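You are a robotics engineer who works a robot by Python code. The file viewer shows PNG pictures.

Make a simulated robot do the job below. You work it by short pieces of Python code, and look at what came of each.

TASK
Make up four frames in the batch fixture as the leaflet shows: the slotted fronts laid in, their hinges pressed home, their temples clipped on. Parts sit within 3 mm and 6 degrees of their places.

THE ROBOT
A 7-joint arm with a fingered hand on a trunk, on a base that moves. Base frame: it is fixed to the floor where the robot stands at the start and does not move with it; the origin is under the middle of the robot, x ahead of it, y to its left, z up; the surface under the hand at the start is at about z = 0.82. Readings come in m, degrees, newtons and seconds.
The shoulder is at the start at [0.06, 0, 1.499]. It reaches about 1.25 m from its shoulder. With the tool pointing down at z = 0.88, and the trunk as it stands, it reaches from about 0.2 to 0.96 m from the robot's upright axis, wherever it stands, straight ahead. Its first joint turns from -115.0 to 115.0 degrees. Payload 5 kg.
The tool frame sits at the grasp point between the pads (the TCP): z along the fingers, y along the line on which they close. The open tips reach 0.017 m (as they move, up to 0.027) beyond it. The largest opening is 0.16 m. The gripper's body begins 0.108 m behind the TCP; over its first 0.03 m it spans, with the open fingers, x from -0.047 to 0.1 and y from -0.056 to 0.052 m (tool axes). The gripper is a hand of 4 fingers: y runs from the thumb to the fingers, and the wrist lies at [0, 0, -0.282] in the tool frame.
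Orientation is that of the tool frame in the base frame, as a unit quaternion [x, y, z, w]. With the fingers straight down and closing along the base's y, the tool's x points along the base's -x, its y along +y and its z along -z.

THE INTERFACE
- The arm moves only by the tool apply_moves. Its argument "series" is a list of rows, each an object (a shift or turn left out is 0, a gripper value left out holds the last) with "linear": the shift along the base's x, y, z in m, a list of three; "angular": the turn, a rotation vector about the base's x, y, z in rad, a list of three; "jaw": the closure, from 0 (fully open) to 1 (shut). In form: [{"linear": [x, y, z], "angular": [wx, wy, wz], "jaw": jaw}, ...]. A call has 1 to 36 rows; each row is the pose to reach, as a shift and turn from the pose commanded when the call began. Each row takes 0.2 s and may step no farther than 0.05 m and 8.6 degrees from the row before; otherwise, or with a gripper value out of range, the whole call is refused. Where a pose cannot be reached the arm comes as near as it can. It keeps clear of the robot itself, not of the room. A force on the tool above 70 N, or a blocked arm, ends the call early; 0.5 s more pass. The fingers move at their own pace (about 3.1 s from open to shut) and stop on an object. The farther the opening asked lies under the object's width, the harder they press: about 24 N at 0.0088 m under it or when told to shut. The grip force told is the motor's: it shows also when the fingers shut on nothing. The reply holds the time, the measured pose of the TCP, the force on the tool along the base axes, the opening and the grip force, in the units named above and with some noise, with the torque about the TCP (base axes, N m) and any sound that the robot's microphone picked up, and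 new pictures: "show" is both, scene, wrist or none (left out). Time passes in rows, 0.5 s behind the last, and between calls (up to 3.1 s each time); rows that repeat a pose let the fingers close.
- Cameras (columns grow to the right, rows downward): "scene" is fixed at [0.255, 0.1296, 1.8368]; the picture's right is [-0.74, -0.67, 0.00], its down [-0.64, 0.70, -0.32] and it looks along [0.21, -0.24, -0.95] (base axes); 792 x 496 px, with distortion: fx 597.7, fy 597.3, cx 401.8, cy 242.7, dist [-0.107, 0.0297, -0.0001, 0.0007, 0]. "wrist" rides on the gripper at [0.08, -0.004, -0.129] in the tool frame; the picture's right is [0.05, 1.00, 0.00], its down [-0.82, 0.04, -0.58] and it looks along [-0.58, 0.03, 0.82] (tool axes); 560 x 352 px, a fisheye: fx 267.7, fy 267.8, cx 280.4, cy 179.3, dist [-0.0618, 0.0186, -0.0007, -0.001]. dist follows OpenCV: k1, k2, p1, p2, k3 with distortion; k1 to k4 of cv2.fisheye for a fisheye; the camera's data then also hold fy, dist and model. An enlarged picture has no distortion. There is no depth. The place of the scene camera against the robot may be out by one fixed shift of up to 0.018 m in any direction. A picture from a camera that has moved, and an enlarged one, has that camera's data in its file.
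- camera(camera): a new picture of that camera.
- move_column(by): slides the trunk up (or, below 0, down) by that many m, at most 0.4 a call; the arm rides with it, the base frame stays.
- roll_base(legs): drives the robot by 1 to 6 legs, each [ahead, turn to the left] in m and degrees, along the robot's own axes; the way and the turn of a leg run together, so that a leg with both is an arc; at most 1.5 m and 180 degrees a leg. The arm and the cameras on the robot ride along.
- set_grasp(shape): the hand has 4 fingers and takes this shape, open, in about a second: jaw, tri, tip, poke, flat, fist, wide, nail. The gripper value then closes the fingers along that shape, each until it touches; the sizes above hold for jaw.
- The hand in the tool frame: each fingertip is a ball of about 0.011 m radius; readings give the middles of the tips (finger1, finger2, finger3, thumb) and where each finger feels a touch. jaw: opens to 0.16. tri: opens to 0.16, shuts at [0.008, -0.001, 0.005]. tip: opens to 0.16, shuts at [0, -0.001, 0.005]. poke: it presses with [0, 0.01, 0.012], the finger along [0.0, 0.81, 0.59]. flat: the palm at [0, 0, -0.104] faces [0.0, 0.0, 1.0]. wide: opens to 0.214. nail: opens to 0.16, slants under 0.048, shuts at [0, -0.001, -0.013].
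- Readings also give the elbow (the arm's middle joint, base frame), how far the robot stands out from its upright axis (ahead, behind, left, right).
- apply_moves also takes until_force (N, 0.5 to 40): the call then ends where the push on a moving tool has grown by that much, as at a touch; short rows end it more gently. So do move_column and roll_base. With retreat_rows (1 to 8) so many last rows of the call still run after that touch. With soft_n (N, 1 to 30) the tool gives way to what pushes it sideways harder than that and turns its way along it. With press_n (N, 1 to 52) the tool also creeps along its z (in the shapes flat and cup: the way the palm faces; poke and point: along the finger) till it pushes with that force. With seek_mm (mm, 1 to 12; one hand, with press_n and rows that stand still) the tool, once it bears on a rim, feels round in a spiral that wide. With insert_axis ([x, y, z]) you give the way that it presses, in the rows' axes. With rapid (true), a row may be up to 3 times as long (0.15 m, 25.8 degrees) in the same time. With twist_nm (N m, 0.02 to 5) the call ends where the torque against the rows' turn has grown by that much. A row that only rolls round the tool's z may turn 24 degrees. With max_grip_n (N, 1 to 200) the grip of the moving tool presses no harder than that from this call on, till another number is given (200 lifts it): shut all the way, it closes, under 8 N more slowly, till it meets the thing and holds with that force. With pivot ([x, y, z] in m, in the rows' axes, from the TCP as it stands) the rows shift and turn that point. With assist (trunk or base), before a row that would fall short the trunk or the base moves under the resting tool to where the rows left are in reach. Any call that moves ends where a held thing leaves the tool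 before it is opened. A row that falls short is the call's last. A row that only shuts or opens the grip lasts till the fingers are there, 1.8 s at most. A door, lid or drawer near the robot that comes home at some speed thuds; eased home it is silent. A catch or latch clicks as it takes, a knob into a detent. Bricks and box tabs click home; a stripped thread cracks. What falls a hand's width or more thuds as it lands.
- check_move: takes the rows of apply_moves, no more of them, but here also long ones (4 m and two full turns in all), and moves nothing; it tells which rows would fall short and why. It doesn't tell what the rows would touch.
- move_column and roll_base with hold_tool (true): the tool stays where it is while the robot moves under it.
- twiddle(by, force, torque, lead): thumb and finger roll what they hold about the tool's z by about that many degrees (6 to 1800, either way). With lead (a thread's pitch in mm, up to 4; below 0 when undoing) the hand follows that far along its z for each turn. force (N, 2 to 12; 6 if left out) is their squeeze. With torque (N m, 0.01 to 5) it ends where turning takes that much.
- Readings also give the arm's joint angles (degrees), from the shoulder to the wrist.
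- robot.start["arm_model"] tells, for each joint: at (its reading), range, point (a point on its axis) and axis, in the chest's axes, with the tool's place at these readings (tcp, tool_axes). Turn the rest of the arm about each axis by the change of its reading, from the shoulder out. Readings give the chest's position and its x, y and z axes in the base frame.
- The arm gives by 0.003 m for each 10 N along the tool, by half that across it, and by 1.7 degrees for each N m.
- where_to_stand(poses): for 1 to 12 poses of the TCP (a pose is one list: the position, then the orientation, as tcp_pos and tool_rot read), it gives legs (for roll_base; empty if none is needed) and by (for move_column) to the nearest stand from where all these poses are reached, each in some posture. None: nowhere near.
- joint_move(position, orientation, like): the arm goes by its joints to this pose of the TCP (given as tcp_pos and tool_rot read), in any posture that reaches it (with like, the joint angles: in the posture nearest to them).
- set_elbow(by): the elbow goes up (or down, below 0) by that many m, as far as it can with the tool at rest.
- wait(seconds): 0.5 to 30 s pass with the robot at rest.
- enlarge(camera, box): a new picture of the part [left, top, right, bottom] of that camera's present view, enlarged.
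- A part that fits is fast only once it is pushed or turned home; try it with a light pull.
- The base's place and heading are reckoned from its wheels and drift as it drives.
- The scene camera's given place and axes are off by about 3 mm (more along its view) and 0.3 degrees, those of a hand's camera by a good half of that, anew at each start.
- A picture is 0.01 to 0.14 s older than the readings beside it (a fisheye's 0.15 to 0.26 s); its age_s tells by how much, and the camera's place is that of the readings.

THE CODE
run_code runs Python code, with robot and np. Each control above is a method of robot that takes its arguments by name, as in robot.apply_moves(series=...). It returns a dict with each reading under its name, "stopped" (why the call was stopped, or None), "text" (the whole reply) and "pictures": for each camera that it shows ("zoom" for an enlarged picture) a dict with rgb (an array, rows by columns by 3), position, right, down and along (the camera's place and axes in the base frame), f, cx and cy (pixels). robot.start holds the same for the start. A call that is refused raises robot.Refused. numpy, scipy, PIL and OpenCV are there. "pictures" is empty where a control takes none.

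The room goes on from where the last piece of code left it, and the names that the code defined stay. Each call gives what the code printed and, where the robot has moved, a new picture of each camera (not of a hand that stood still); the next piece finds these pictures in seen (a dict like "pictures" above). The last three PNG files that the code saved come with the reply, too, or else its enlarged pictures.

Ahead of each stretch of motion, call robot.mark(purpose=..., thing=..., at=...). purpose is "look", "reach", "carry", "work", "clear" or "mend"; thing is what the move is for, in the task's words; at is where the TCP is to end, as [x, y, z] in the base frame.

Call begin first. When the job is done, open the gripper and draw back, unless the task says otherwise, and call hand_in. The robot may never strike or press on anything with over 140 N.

Request:
begin()

```text
The code runs in /workdir/runs/start0.
clock: 0.0
tcp_pos: [0.3713, -0.6411, 1.0958]
tool_rot: [-0.001, 1.0, 0.0, 0.001]
ft_force: [-0.3, -0.8, 0.0]
moment: [0.0, 0.0, 0.03]
gripper_width: 0.1598
gripper_force: 0.0
shape: jaw
fingertips: [[0.0302, 0.0901, 0.0067], [0.0005, 0.0898, 0.0072], [-0.0295, 0.0894, 0.0074], [0.0, -0.092, 0.0042]]
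joint angles: [77.1, 56.9, 18.3, 93.3, -27.8, 34.3, -133.3]
elbow: [0.1724, -0.4283, 1.7375]
trunk travel left (down, up): [-0.854, 0.136]
robot x, y, heading: [0.0009, -0.0041, -0.4]
stands out: [0.439, 0.31, 0.35, 0.749]
chest position: [-0.0005, -0.0009, 1.4986]
chest axes: [[1.0, 0.0, 0.0], [0.0, 1.0, 0.0002], [0.0, -0.0002, 1.0]]
at 0 s; pictures: scene, wrist
```

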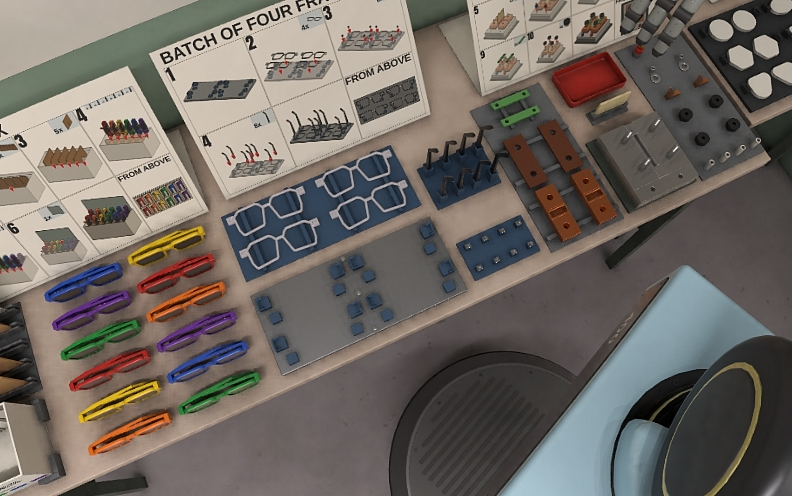

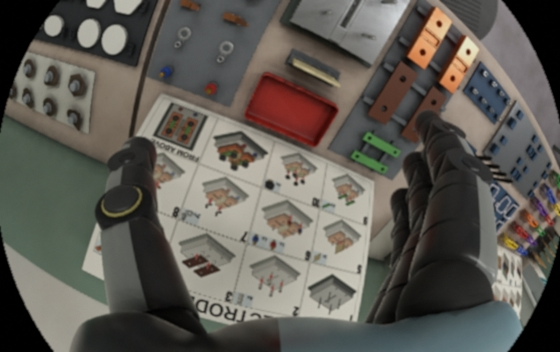

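```python
from PIL import Image
print(robot.start.keys())
print(robot.start['arm_model'])
sc=robot.start['pictures']['scene']
print({k:v for k,v in sc.items() if k!='rgb'})
z=robot.enlarge(camera='scene',box=[140,0,440,205])
print({k:v for k,v in z['pictures']['zoom'].items() if k!='rgb'}, z['pictures']['zoom']['rgb'].shape)
z=robot.enlarge(camera='scene',box=[210,130,440,290])
z=robot.enlarge(camera='scene',box=[240,205,480,385])
```

```text
dict_keys(['stopped', 'text', 'clock', 'tcp_pos', 'tool_rot', 'ft_force', 'moment', 'gripper_width', 'gripper_force', 'shape', 'fingertips', 'joint angles', 'elbow', 'trunk travel left (down, up)', 'robot x, y, heading', 'stands out', 'chest position', 'chest axes', 'pictures', 'arm_model'])
{'at': [77.07, 56.93, 18.31, 93.34, -27.77, 34.27, -133.31], 'range': [[-112.0, 112.0], [-18.0, 155.0], [-147.0, 147.0], [2.0, 147.0], [-164.0, 164.0], [-115.0, 115.0], [-172.0, 172.0]], 'point': [[0.06, 0.0003, -0.0999], [0.0599, 0.0004, 0.0001], [0.088, -0.1219, 0.0818], [0.1718, -0.4261, 0.2382], [0.2415, -0.5194, 0.1379], [0.3701, -0.6405, -0.1209], [0.3702, -0.6405, -0.1909]], 'axis': [[0.0, -0.0002, -1.0], [0.9746, 0.2238, 0.0], [0.1876, -0.8166, 0.5458], [0.8869, 0.3796, 0.2632], [0.4105, -0.3864, -0.8259], [0.686, 0.7276, 0.0006], [0.0011, -0.0002, -1.0]], 'slides': [False, False, False, False, False, False, False], 'tcp': [0.3704, -0.6405, -0.4026], 'tool_axes': [[-1.0, 0.0002, -0.0011], [0.0002, 1.0, -0.0002], [0.0011, -0.0002, -1.0]]}
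{'position': array([0.255 , 0.1296, 1.8368]), 'right': array([-0.7405, -0.6721,  0.    ]), 'down': array([-0.6371,  0.7019, -0.3185]), 'along': array([ 0.214 , -0.2358, -0.9479]), 'f': 597.7, 'cx': 401.8, 'cy': 242.7, 'fy': 597.3, 'dist': array([-1.07e-01,  2.97e-02, -1.00e-04,  7.00e-04,  0.00e+00]), 'model': 'radial', 'age_s': 0.11}
{'position': array([0.255 , 0.1296, 1.8368]), 'right': array([-0.7405, -0.6721,  0.    ]), 'down': array([-0.6371,  0.7019, -0.3185]), 'along': array([ 0.214 , -0.2358, -0.9479]), 'f': 1388.1, 'cx': 666.8, 'cy': 585.8, 'age_s': 0.11} (498, 792, 3)
at 0 s; pictures: 002_zoom.png, 003_zoom.png, 004_zoom.png
```

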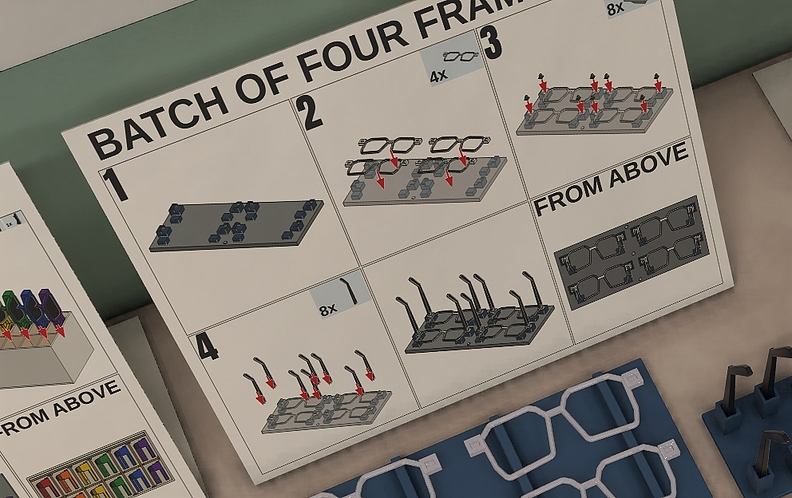

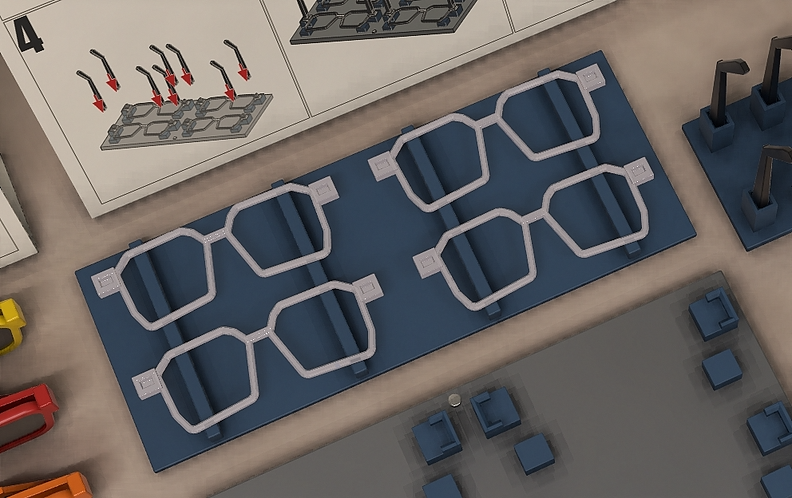

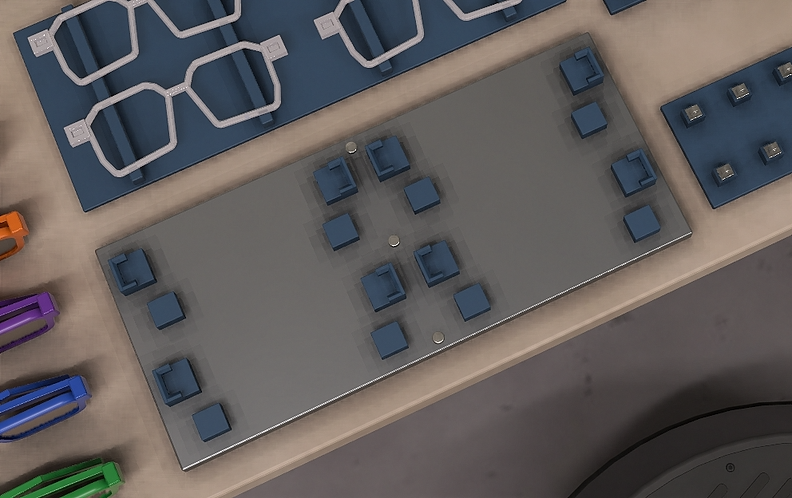

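```python
z=robot.enlarge(camera='scene',box=[255,35,345,95])
z=robot.enlarge(camera='scene',box=[325,0,415,60])
z=robot.enlarge(camera='scene',box=[340,65,430,130])
```

```text
at 0 s; pictures: 005_zoom.png, 006_zoom.png, 007_zoom.png
```

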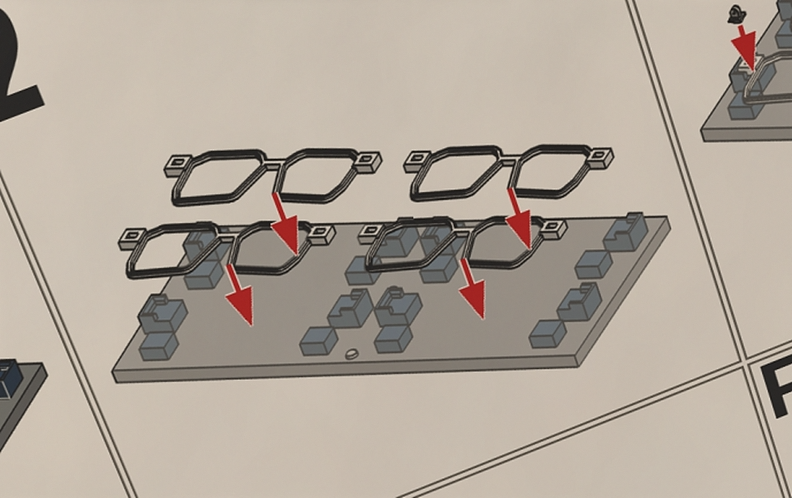

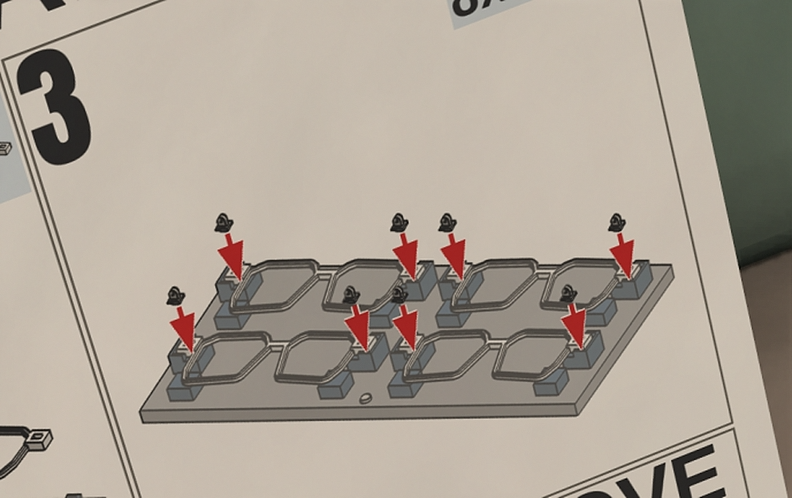

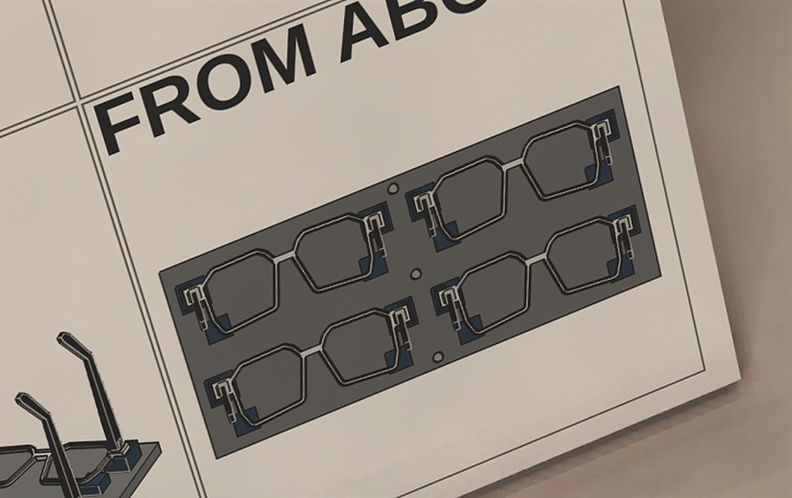

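```python
z=robot.enlarge(camera='scene',box=[275,90,365,155])
z=robot.enlarge(camera='scene',box=[205,105,305,185])
z=robot.enlarge(camera='scene',box=[405,115,525,215])
```

```text
at 0 s; pictures: 008_zoom.png, 009_zoom.png, 010_zoom.png
```

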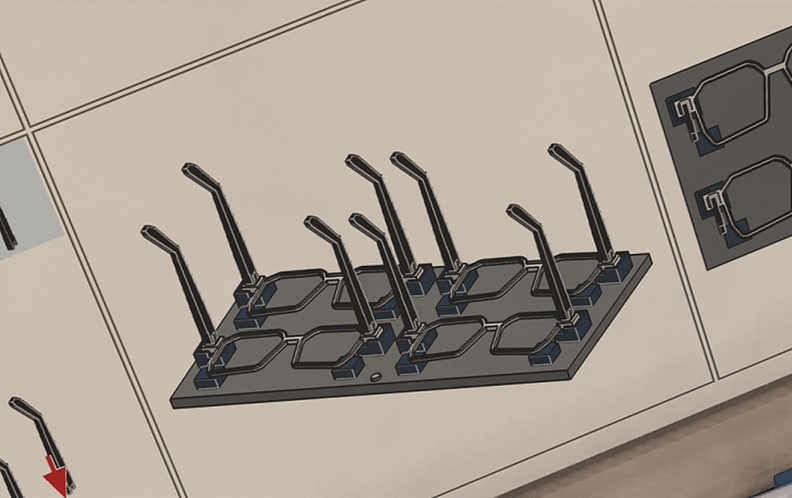

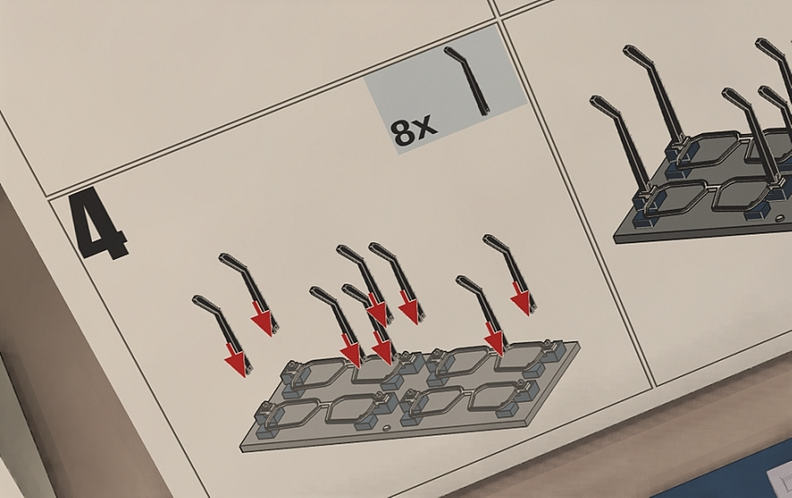

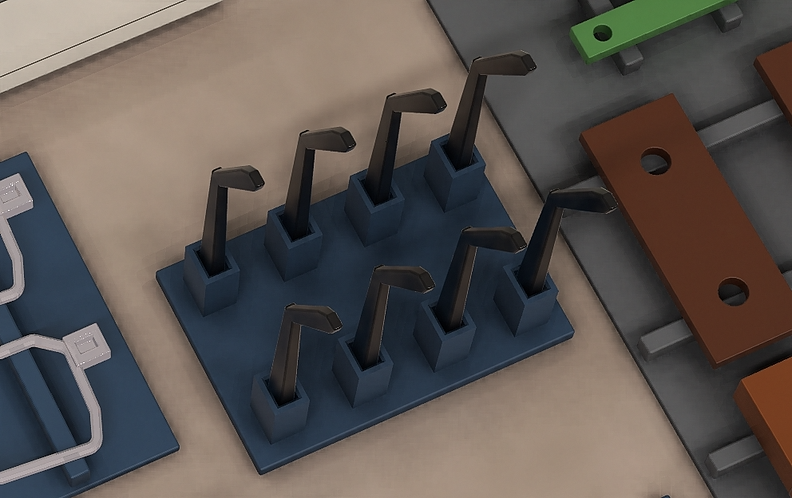

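```python
z=robot.enlarge(camera='scene',box=[450,208,550,288])
z=robot.enlarge(camera='scene',box=[310,165,420,240])
z=robot.enlarge(camera='scene',box=[315,245,405,345])
```

```text
at 0 s; pictures: 011_zoom.png, 012_zoom.png, 013_zoom.png
```

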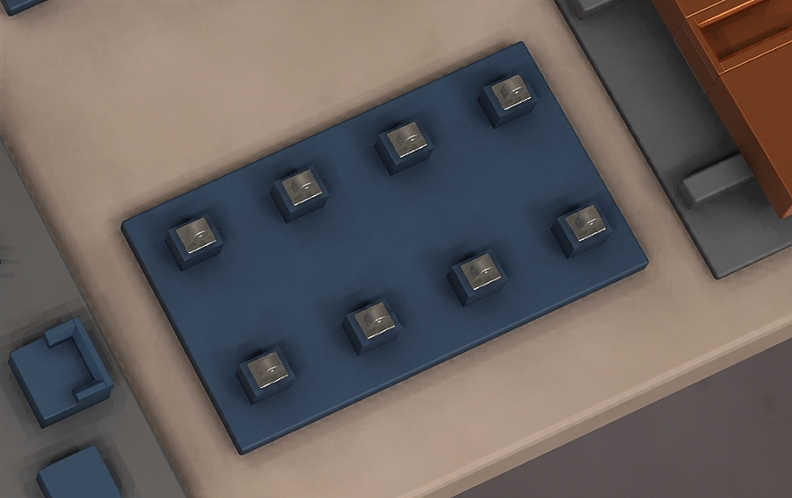

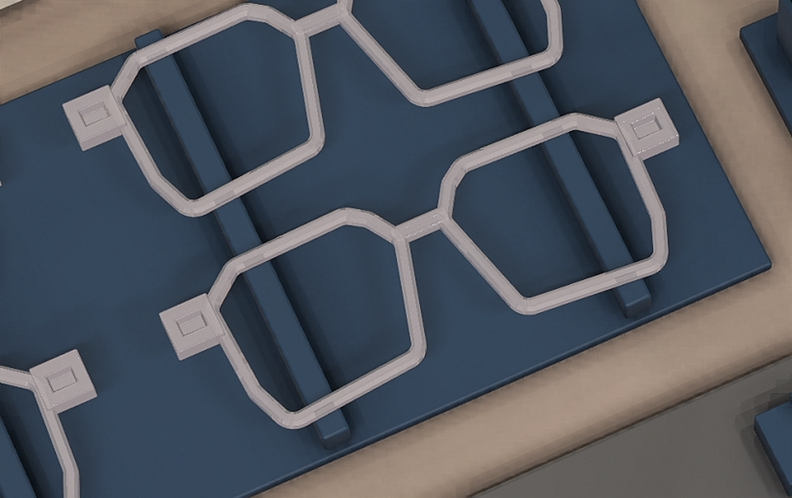

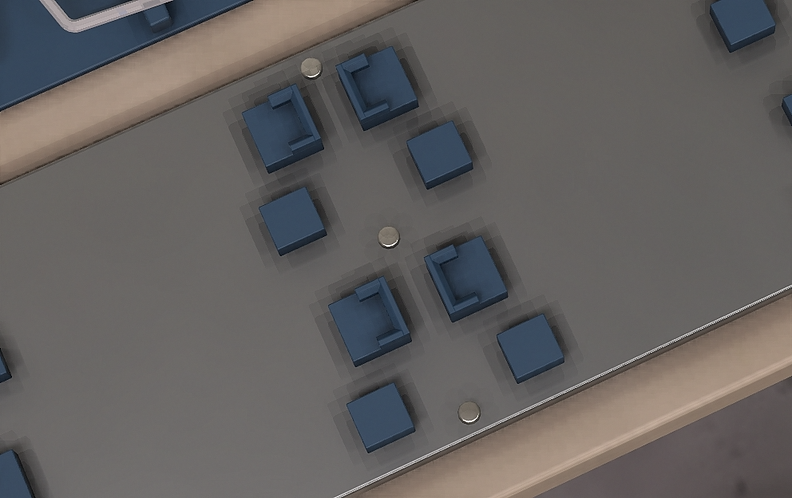

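```python
import cv2, pickle
from scipy.spatial.transform import Rotation as R
def camR(c): return np.array([c['right'],c['down'],c['along']],float)
def orth(M):
    u,s,vt=np.linalg.svd(M); return u@vt
def ray(c,uv):
    uv=np.atleast_2d(np.array(uv,float))
    K=np.array([[c['f'],0,c['cx']],[0,c.get('fy',c['f']),c['cy']],[0,0,1.]])
    if 'dist' in c and c.get('model')=='radial':
        n=cv2.undistortPoints(uv[:,None,:],K,np.array(c['dist'],float))[:,0]
    elif 'dist' in c:
        n=cv2.fisheye.undistortPoints(uv[:,None,:],K,np.array(c['dist'],float)[:4])[:,0]
    else:
        n=(uv-[c['cx'],c['cy']])/c['f']
    d=np.c_[n,np.ones(len(n))]@orth(camR(c))
    return d/np.linalg.norm(d,axis=1)[:,None]
def bp(c,uv,z):
    d=ray(c,uv); p=np.array(c['position'],float)
    t=(z-p[2])/d[:,2]
    return p+d*t[:,None]
def proj(c,P):
    P=np.atleast_2d(np.array(P,float))
    q=(P-np.array(c['position']))@orth(camR(c)).T
    fx,fy=c['f'],c.get('fy',c['f'])
    if 'dist' in c and c.get('model')=='radial':
        x=q[:,0]/q[:,2];y=q[:,1]/q[:,2];r2=x*x+y*y;k1,k2,p1,p2,k3=c['dist']
        s=1+k1*r2+k2*r2**2+k3*r2**3
        return np.c_[fx*(x*s+2*p1*x*y+p2*(r2+2*x*x))+c['cx'],fy*(y*s+p1*(r2+2*y*y)+2*p2*x*y)+c['cy']]
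    if 'dist' in c:
        r=np.hypot(q[:,0],q[:,1]);th=np.arctan2(r,q[:,2]);k=c['dist']
        td=th*(1+k[0]*th**2+k[1]*th**4+k[2]*th**6+k[3]*th**8)
        s=td/np.maximum(r,1e-12)
        return np.c_[fx*q[:,0]*s+c['cx'],fy*q[:,1]*s+c['cy']]
    return np.c_[fx*q[:,0]/q[:,2]+c['cx'],fy*q[:,1]/q[:,2]+c['cy']]
print(robot.start['pictures']['wrist'].keys(), {k:v for k,v in robot.start['pictures']['wrist'].items() if k!='rgb'})
for n,uv in dict(fixA=(251,296),fixB=(431,217),fixC=(467,291),fixD=(281,373),trA=(222,217),trB=(391,146),trC=(420,204),trD=(247,281),hA=(457,243),hB=(521,215),hC=(540,251),hD=(475,281),tA=(417,170),tB=(437,210),tC=(500,182),e1=(60,480),e2=(770,160)).items():
    print(n,bp(sc,uv,0.825).round(4))
```

```text
dict_keys(['position', 'right', 'down', 'along', 'f', 'cx', 'cy', 'fy', 'dist', 'model', 'age_s', 'rgb']) {'position': array([ 0.2898, -0.6449,  1.2243]), 'right': array([-5.080e-02,  9.987e-01,  3.000e-04]), 'down': array([0.815 , 0.0413, 0.578 ]), 'along': array([ 0.5772,  0.0296, -0.816 ]), 'f': 267.7, 'cx': 280.4, 'cy': 179.3, 'fy': 267.8, 'dist': array([-0.0618,  0.0186, -0.0007, -0.001 ]), 'model': 'fisheye', 'age_s': 0.221}
fixA [[0.6125 0.1278 0.825 ]]
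fixB [[ 0.4773 -0.1941  0.825 ]]
fixC [[ 0.3397 -0.1327  0.825 ]]
fixD [[0.4785 0.1853 0.825 ]]
trA [[0.7607 0.0624 0.825 ]]
trB [[ 0.6286 -0.2515  0.825 ]]
trC [[ 0.509  -0.1997  0.825 ]]
trD [[0.6376 0.114  0.825 ]]
hA [[ 0.41  -0.188  0.825]]
hB [[ 0.3585 -0.3075  0.825 ]]
hC [[ 0.2901 -0.2765  0.825 ]]
hD [[ 0.3409 -0.1558  0.825 ]]
tA [[ 0.5587 -0.2471  0.825 ]]
tB [[ 0.4782 -0.2117  0.825 ]]
tC [[ 0.4284 -0.3327  0.825 ]]
e1 [[0.6233 0.5624 0.825 ]]
e2 [[ 0.0655 -0.7318  0.825 ]]
at 0 s; pictures: none, as the robot has not moved
```

```python
def zoom(cam,box):
    return robot.enlarge(camera=cam,box=[int(b) for b in box])['pictures']['zoom']
tiles=[]
for x0 in range(205,540,110):
    for y0 in range(110,390,68):
        tiles.append(zoom('scene',[x0,y0,x0+132,y0+83]))
print(len(tiles),tiles[0]['f'],tiles[0]['rgb'].shape)
TH=np.radians(-22.8)
def frame(th):
    v=np.array([np.cos(th),np.sin(th),0]);u=np.array([np.sin(th),-np.cos(th),0]);return u,v
U,V=frame(TH); Z=np.array([0,0,1.])
O=np.array([0.477,-0.003,0.])
def T2B(u,v,z): return O+U*u+V*v+Z*z
def B2T(p):
    p=np.array(p,float); return np.stack([(p-O)@U,(p-O)@V,p[...,2]],-1)
def rect(cams,u0,u1,v0,v1,z,res=0.0004,off=np.zeros(3)):
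    us=np.arange(u0,u1,res);vs=np.arange(v1,v0,-res)
    uu,vv=np.meshgrid(us,vs)
    P=O+uu.reshape(-1,1)*U+vv.reshape(-1,1)*V+Z*z+off
    out=np.zeros((len(vs),len(us),3),np.uint8);best=np.full(uu.shape,-1.)
    for c in cams:
        p=proj(c,P).astype(np.float32);mx=p[:,0].reshape(uu.shape);my=p[:,1].reshape(uu.shape)
        h,w=c['rgb'].shape[:2]
        m=np.minimum(np.minimum(mx,w-1-mx),np.minimum(my,h-1-my))
        im=cv2.remap(np.ascontiguousarray(c['rgb']),mx,my,cv2.INTER_CUBIC)
        s=m>best;out[s]=im[s];best[s]=m[s]
    return out
def grid(im,u0,v1,res,step=0.02,col=(255,255,0)):
    im=im.copy();h,w=im.shape[:2]
    for u in np.arange(np.ceil(u0/step)*step,u0+w*res,step):
        x=int(round((u-u0)/res));cv2.line(im,(x,0),(x,8),col,1);cv2.putText(im,'%d'%round(u*1000),(x+2,20),0,0.35,col,1)
    for v in np.arange(np.floor(v1/step)*step,v1-h*res,-step):
        y=int(round((v1-v)/res));cv2.line(im,(0,y),(8,y),col,1);cv2.putText(im,'%d'%round(v*1000),(10,y+4),0,0.35,col,1)
    return im
def save(im,n): Image.fromarray(im).save(n+'.png')
m=rect(tiles,-0.2,0.36,-0.1,0.26,0.835,0.0004)
save(grid(m,-0.2,0.26,0.0004),'m0')
```

```text
20 3492.3 (498, 792, 3)
at 0 s; pictures: m0.png
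```

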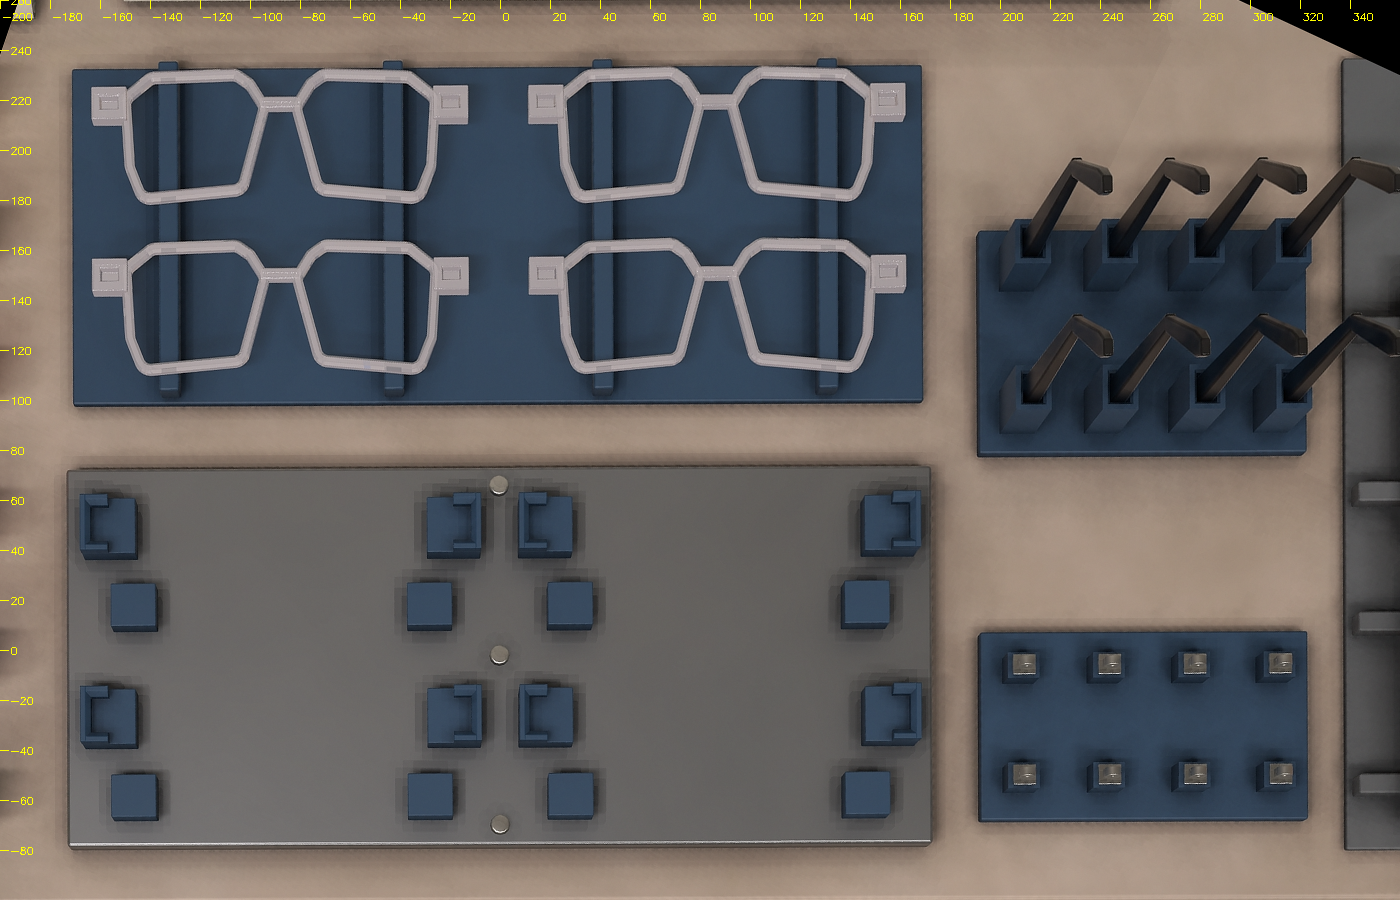

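```python
TH=np.radians(-22.55);U,V=frame(TH)
a=rect(tiles,0.19,0.26,-0.065,0.01,0.835,0.0001);save(grid(a,0.19,0.01,0.0001,0.005),'a')
a=rect(tiles,-0.04,0.04,0.13,0.17,0.835,0.0001)
b=rect(tiles,-0.04,0.04,0.025,0.075,0.835,0.0001);save(np.vstack([grid(a,-0.04,0.17,0.0001,0.005),grid(b,-0.04,0.075,0.0001,0.005)]),'b')
a=rect(tiles,0.19,0.29,0.075,0.2,0.835,0.00015);a=np.clip((a/255.)**0.6*255,0,255).astype(np.uint8);save(grid(a,0.19,0.2,0.00015,0.01),'c')
```

```text
at 0 s; pictures: a.png, b.png, c.png
```

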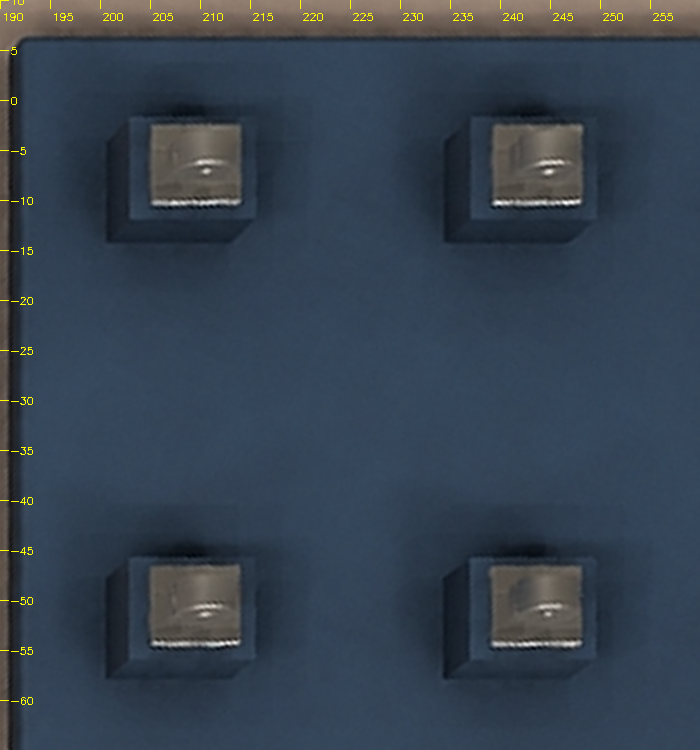

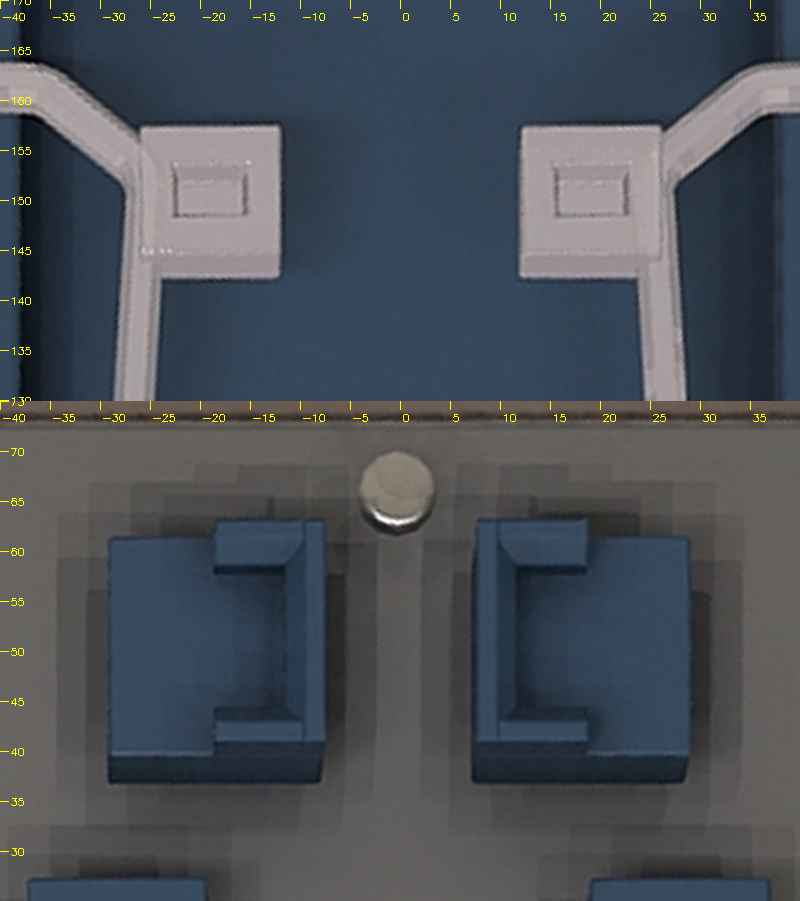

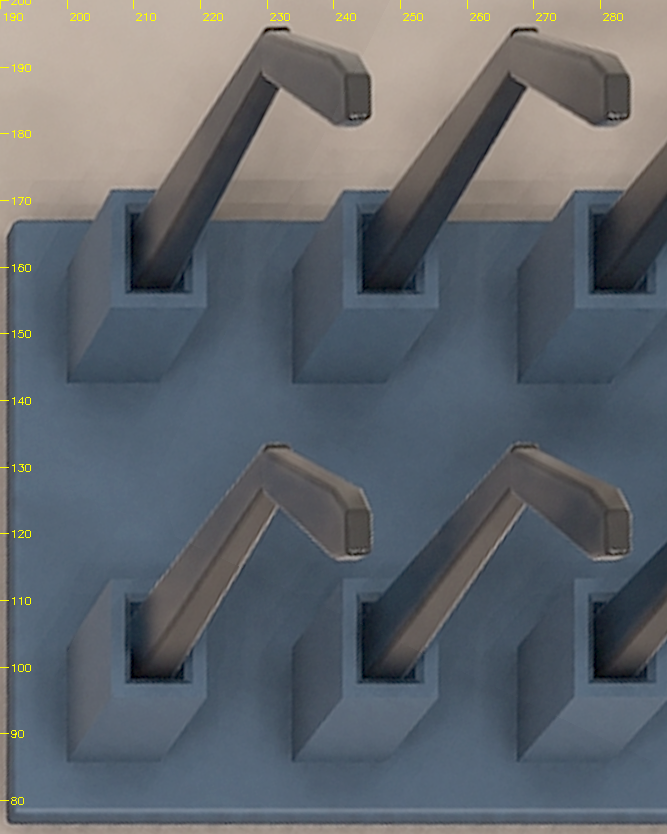

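```python
def big(c,box,s):
    x0,y0,x1,y1=box
    return cv2.resize(c['rgb'][y0:y1,x0:x1],None,fx=s,fy=s,interpolation=cv2.INTER_CUBIC)
z1=zoom('scene',[335,0,395,38]);save(z1['rgb'],'a')
z1=zoom('scene',[243,106,283,131]);save(z1['rgb'],'b')
z1=zoom('scene',[310,115,358,145]);save(z1['rgb'],'c')
```

```text
at 0 s; pictures: a.png, b.png, c.png
```

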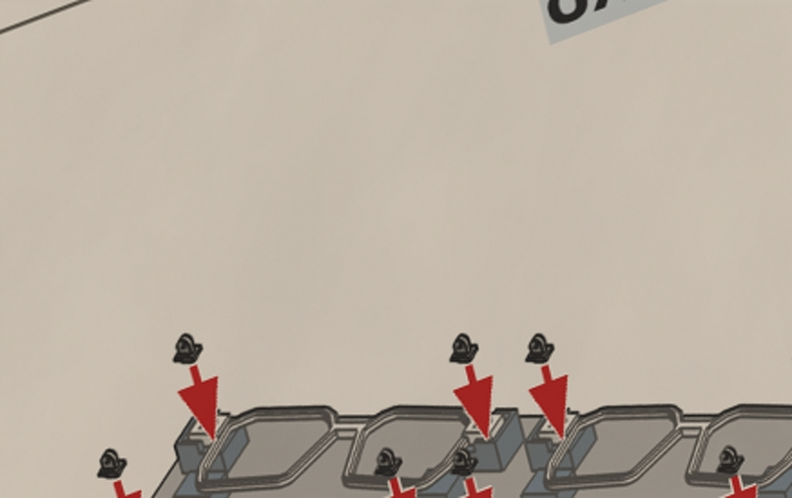

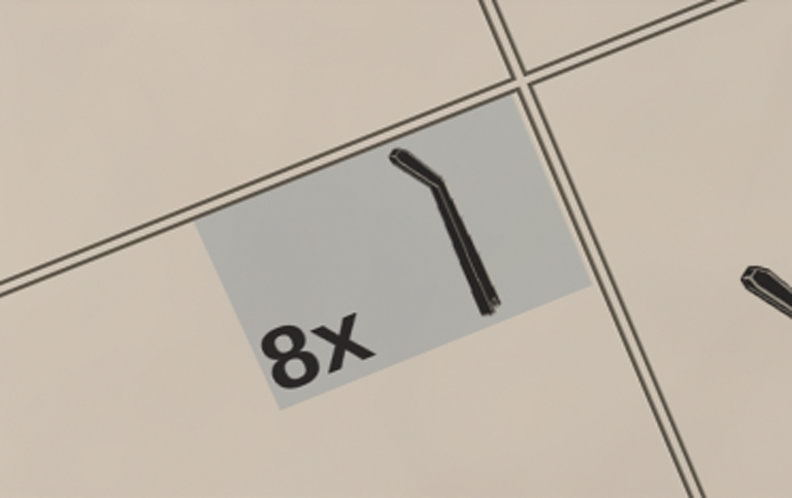

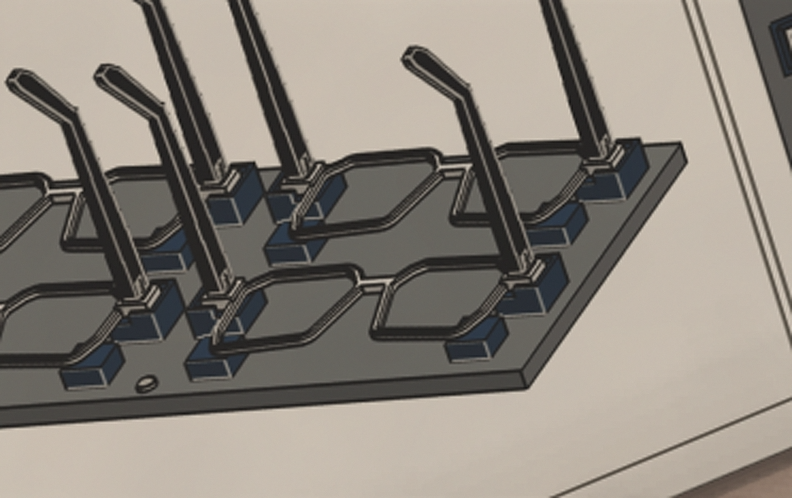

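```python
z1=zoom('wrist',[80,110,220,250]);save(z1['rgb'],'a')
z1=zoom('wrist',[360,95,520,255]);save(z1['rgb'],'b')
z1=zoom('scene',[600,0,720,75]);save(z1['rgb'],'c')
for n,uv in dict(BL=(227,199),BR=(431,116),TL=(150,53)).items():
    print(n,[B2T(bp(sc,uv,z)[0]).round(3) for z in (0.82,0.87,0.92,0.97)])
```

```text
BL [array([-0.149,  0.269,  0.82 ]), array([-0.144,  0.243,  0.87 ]), array([-0.138,  0.218,  0.92 ]), array([-0.133,  0.192,  0.97 ])]
BR [array([0.27 , 0.264, 0.82 ]), array([0.255, 0.238, 0.87 ]), array([0.24 , 0.213, 0.92 ]), array([0.225, 0.187, 0.97 ])]
TL [array([-0.188,  0.653,  0.82 ]), array([-0.181,  0.608,  0.87 ]), array([-0.173,  0.563,  0.92 ]), array([-0.166,  0.519,  0.97 ])]
at 0 s; pictures: a.png, b.png, c.png
```

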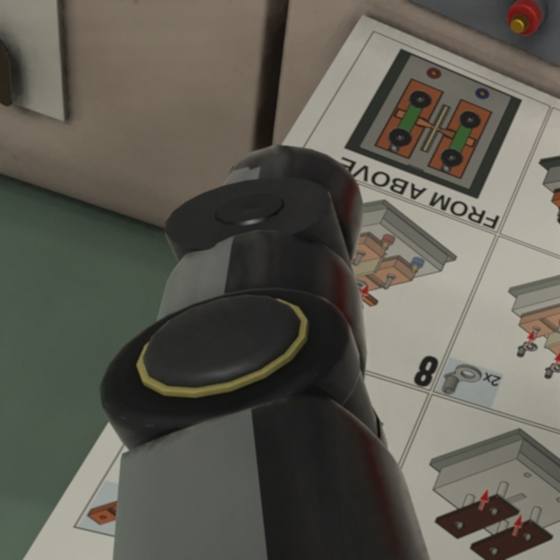

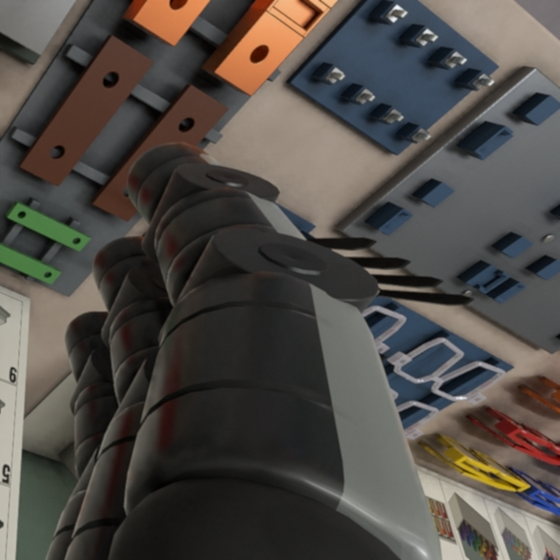

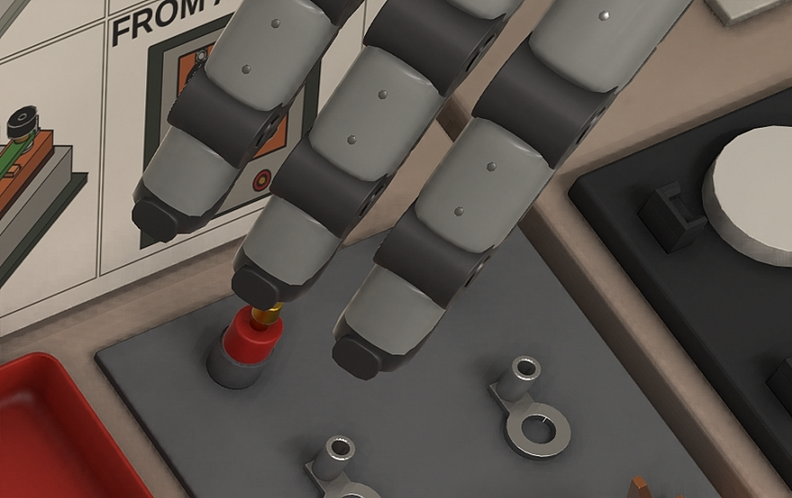

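```python
robot.mark(purpose='reach',thing='slotted front',at=T2B(0.087,0.218,0.84).tolist())
r=robot.set_grasp(shape='tip')
print(r['text'])
```

```text
clock: 0.9
tcp_pos: [0.3713, -0.6412, 1.0958]
tool_rot: [-0.001, 1.0, 0.0, 0.001]
ft_force: [0.6, -0.4, 0.0]
moment: [-0.01, -0.02, 0.04]
gripper_width: 0.1598
gripper_force: 0.1
shape: tip
fingertips: [[0.0301, 0.1183, -0.0094], [0.0005, 0.0898, 0.0072], [-0.0299, 0.1179, -0.0086], [-0.0001, -0.0922, 0.004]]
joint angles: [77.1, 56.9, 18.3, 93.3, -27.8, 34.3, -133.3]
elbow: [0.1745, -0.4291, 1.7357]
trunk travel left (down, up): [-0.854, 0.136]
robot x, y, heading: [0.0009, -0.0041, -0.4]
stands out: [0.439, 0.31, 0.35, 0.75]
chest position: [-0.0005, -0.0009, 1.4986]
chest axes: [[1.0, 0.0, 0.0], [0.0, 1.0, 0.0003], [0.0, -0.0003, 1.0]]
at 1 s; pictures: scene, wrist
```

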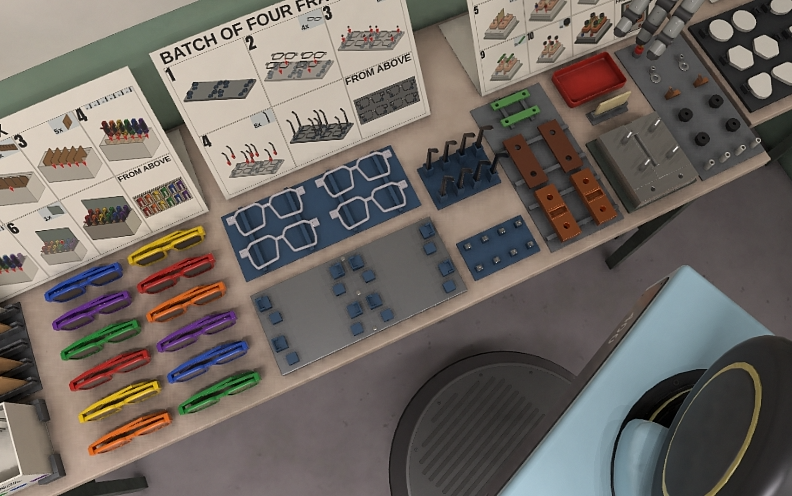

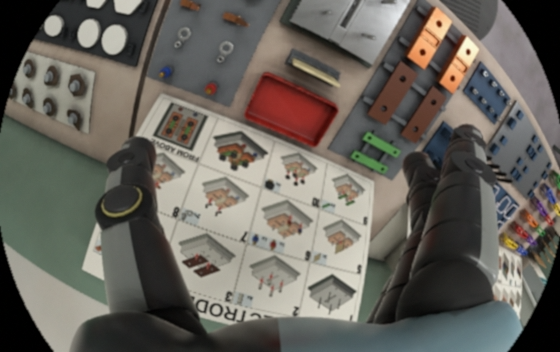

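```python
S={'r':r,'jaw':0.0}
LOG=[]
def cur():
    r=S['r'];return np.array(r['tcp_pos'],float),R.from_quat(r['tool_rot'])
def rotY(ydir,zdir=-Z):
    z=np.array(zdir,float);z/=np.linalg.norm(z);y=np.array(ydir,float);y-=z*(y@z);y/=np.linalg.norm(y)
    return R.from_matrix(np.c_[np.cross(y,z),y,z])
def plan(pts,rot=None,jaw=None,vmax=0.045,amax=np.radians(7.5),rspan=(0,1),jspan=(0,1),blend=0.02,acc=0.018,base=None,nmin=1):
    """smooth rows through pts (base frame) from the present pose"""
    p0,R0=cur() if base is None else base
    P=[p0]+[np.array(p,float) for p in pts]
    path=[P[0]]
    for i in range(1,len(P)-1):
        a,b,c=P[i-1],P[i],P[i+1];la=np.linalg.norm(b-a);lc=np.linalg.norm(c-b)
        bl=blend[i-1] if hasattr(blend,'__len__') else blend
        s=b+(a-b)*min(bl,la*(0.5 if i>1 else 0.9))/max(la,1e-9);e=b+(c-b)*min(bl,lc*(0.5 if i<len(P)-2 else 0.9))/max(lc,1e-9)
        for t in np.linspace(0,1,12): path.append((1-t)**2*s+2*t*(1-t)*b+t*t*e)
    path.append(P[-1]);path=np.array(path)
    d=np.r_[0,np.cumsum(np.linalg.norm(np.diff(path,axis=0),axis=1))];L=d[-1]
    rv=(rot*R0.inv()).as_rotvec() if rot is not None else np.zeros(3)
    j0=S['jaw'];j1=j0 if jaw is None else jaw
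    for n in range(nmin,200):
        k=np.arange(1,n+1);w=np.minimum(np.minimum(k,n+1-k)*acc,vmax);
        if w.sum()<L: continue
        f=np.cumsum(w)/w.sum()
        fr=np.clip((f-rspan[0])/(rspan[1]-rspan[0]),0,1)
        if np.max(np.diff(np.r_[0,fr]))*np.linalg.norm(rv)<=amax: break
    fj=np.clip((k/n-jspan[0])/(jspan[1]-jspan[0]),0,1)
    rows=[]
    for i in range(n):
        p=np.array([np.interp(f[i]*L,d,path[:,a]) for a in range(3)]) if L>0 else p0
        row={'linear':(p-p0).tolist(),'angular':(rv*fr[i]).tolist()}
        if jaw is not None: row['jaw']=float(j0+(j1-j0)*fj[i])
        rows.append(row)
    return rows
def brief(r):
    p=B2T(r['tcp_pos'])*1000
    e=(R.from_quat(r['tool_rot'])*S.get('Rref',R.identity()).inv()).as_rotvec(degrees=True)
    f=np.array(r['ft_force'])
    print('t=%.1f uvz=%s rot=%s F(uvz)=%s w=%.1f g=%.1f stop=%s'%(r['clock'],p.round(1),np.round([e@U,e@V,e[2]],2),np.round([f@U,f@V,f[2]],1),r['gripper_width']*1000,r['gripper_force'],r['stopped']))
    known=('clock','tcp_pos','tool_rot','ft_force','moment','gripper_width','gripper_force','shape','fingertips','joint angles','elbow','trunk travel','robot x','stands out','chest')
    for l in r['text'].split('\n'):
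        if not l.startswith(known): print('   |',l)
def run(rows,**kw):
    r=robot.apply_moves(series=rows,**kw);S['r']=r;LOG.append(r)
    js=[x['jaw'] for x in rows if 'jaw' in x]
    if js: S['jaw']=js[-1]
    brief(r);return r
def J(w): return float(np.clip(1-w/0.16,0,1))
RF=rotY(-V);S['Rref']=RF
rows=plan([T2B(0.16,0.205,1.03),T2B(0.087,0.215,0.93)],RF,J(0.048),rspan=(0,0.8),jspan=(0,0.8),blend=0.06)
print(len(rows)); print(robot.check_move(series=rows)['text'])
print(repr(r['tcp_pos']),repr(r['tool_rot']))
```

```text
15
every row is in reach
fingertips at the last pose, as now bent (base frame): [[0.521, -0.148, 0.939], [0.558, -0.131, 0.923], [0.544, -0.092, 0.939], [0.727, -0.201, 0.926]]
[0.3713, -0.6412, 1.0958] [-0.001, 1.0, 0.0, 0.001]
at 1 s; pictures: scene, wrist
```

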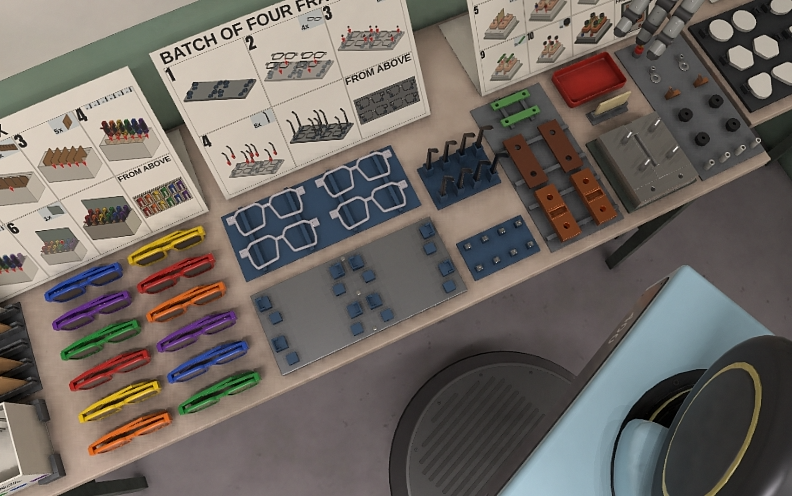

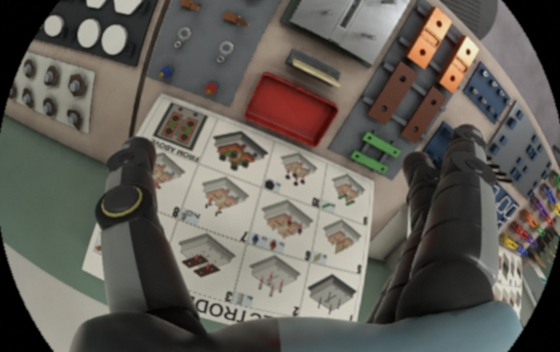

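```python
W0=[zoom('wrist',b) for b in ([450,50,530,130],[480,100,560,200],[410,110,500,200],[470,160,550,250],[330,0,480,100],[230,40,350,150],[340,100,430,190],[140,0,280,110])]
W0pose=cur()
robot.mark(purpose='reach',thing='slotted front',at=T2B(0.087,0.215,0.84).tolist())
r=run(rows)
print(r['text'])
```

```text
t=4.5 uvz=[ 86.9 212.9 929.6] rot=[-0.19 -0.29 -0.13] F(uvz)=[-0.8  0.4 -0.7] w=49.6 g=0.0 stop=None
   | joints allow a turn about the tool's z of: [360.0, -60.0]
clock: 4.5
tcp_pos: [0.6403, -0.1649, 0.9296]
tool_rot: [-0.554, 0.832, 0.0, -0.003]
ft_force: [0.7, 0.6, -0.7]
moment: [0.01, 0.04, -0.01]
gripper_width: 0.0496
gripper_force: 0.0
shape: tip
fingertips: [[0.0304, 0.1205, -0.0118], [0.0, 0.0343, 0.0057], [-0.0296, 0.1213, -0.0118], [-0.0005, -0.0369, 0.0034]]
joint angles: [27.1, 68.0, 13.7, 102.4, -52.0, 16.5, -128.5]
elbow: [0.4874, -0.2095, 1.6448]
joints allow a turn about the tool's z of: [360.0, -60.0]
trunk travel left (down, up): [-0.854, 0.136]
robot x, y, heading: [0.0009, -0.0041, -0.4]
stands out: [0.727, 0.31, 0.35, 0.35]
chest position: [0.0003, 0.0014, 1.4988]
chest axes: [[1.0, 0.0, 0.0001], [0.0, 1.0, 0.0001], [-0.0001, -0.0001, 1.0]]
at 4 s; pictures: scene, wrist, 049_zoom.png, 050_zoom.png, 051_zoom.png
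```

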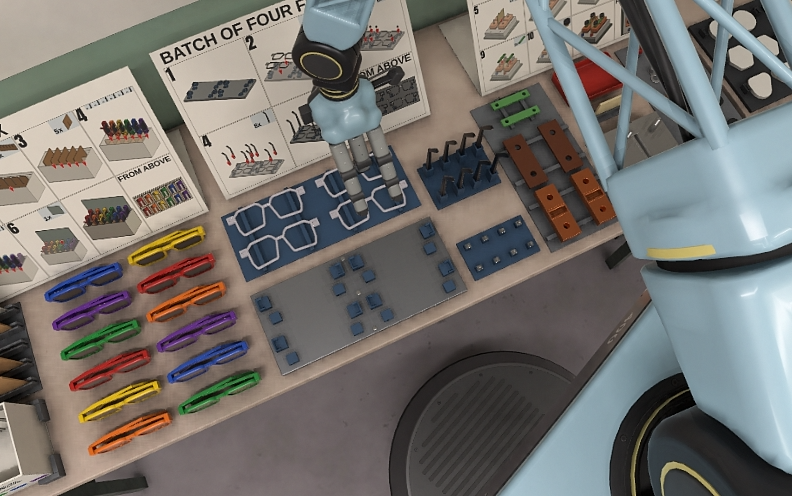

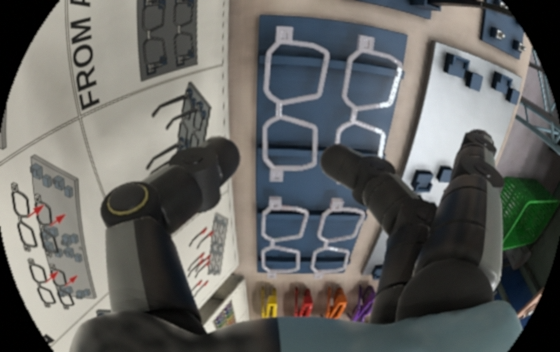

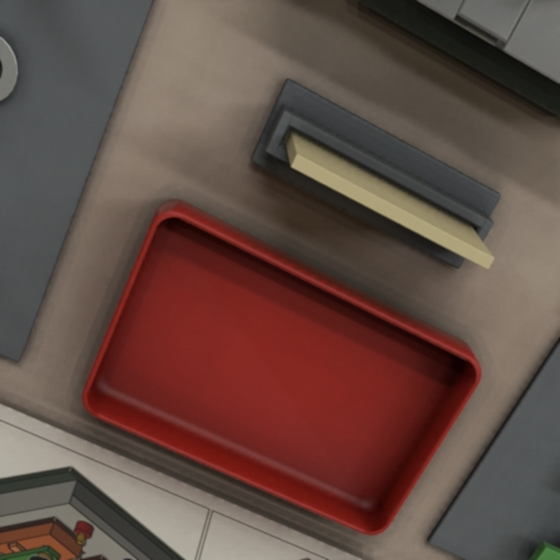

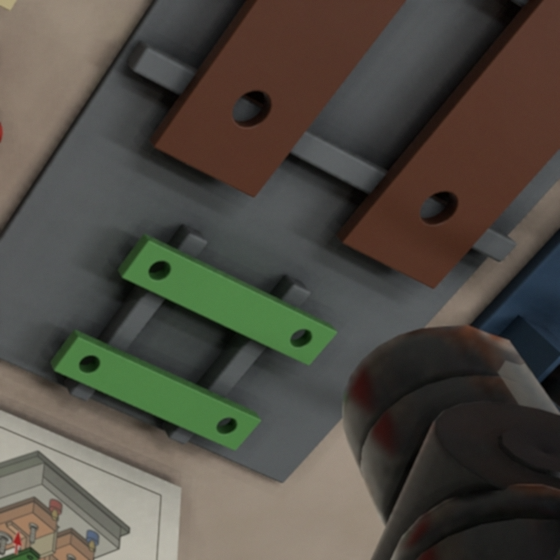

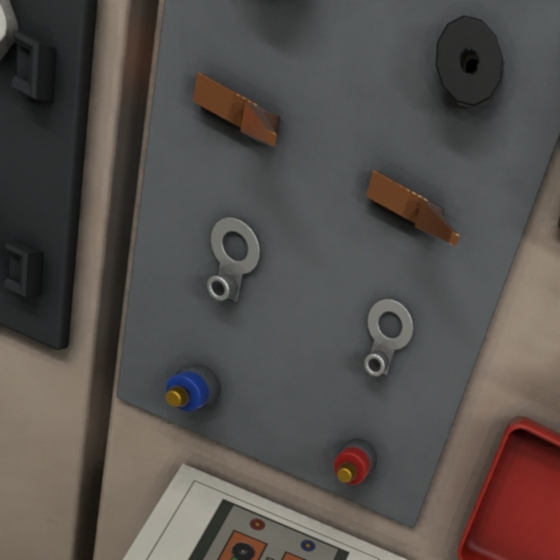

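```python
def wtiles(x0,y0,x1,y1,s=140,ov=25):
    out=[]
    nx=max(1,int(np.ceil((x1-x0-ov)/(s-ov))));ny=max(1,int(np.ceil((y1-y0-ov)/(s-ov))))
    for x in (np.linspace(x0,x1-s,nx) if nx>1 else [x0]):
        for y in (np.linspace(y0,y1-s,ny) if ny>1 else [y0]):
            out.append(zoom('wrist',[x,y,x+s,y+s]))
    return out
W1=wtiles(240,0,540,290,110);W1pose=cur()
print(len(W1),{k:v for k,v in W1[0].items() if k!='rgb'},W1[0]['rgb'].shape)
print({k:v for k,v in seen['wrist'].items() if k!='rgb'})
m=rect(W1,-0.2,0.36,-0.1,0.26,0.835,0.0004)
save(grid(m,-0.2,0.26,0.0004),'m0')
z1=zoom('wrist',[160,110,400,230]);save(z1['rgb'],'a')
z1=zoom('scene',[295,40,430,230]);save(z1['rgb'],'b')
```

```text
16 {'position': array([ 0.6144, -0.24  ,  1.0578]), 'right': array([-0.9417,  0.3366,  0.0013]), 'down': array([0.2764, 0.7709, 0.5738]), 'along': array([ 0.1922,  0.5407, -0.819 ]), 'f': 959.5, 'cx': 211.2, 'cy': 815.1, 'age_s': 0.222} (560, 560, 3)
{'position': array([ 0.6144, -0.24  ,  1.0578]), 'right': array([-0.9417,  0.3366,  0.0013]), 'down': array([0.2764, 0.7709, 0.5738]), 'along': array([ 0.1922,  0.5407, -0.819 ]), 'f': 267.7, 'cx': 280.4, 'cy': 179.3, 'fy': 267.8, 'dist': array([-0.0618,  0.0186, -0.0007, -0.001 ]), 'model': 'fisheye', 'age_s': 0.222}
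at 4 s; pictures: m0.png, a.png, b.png
```

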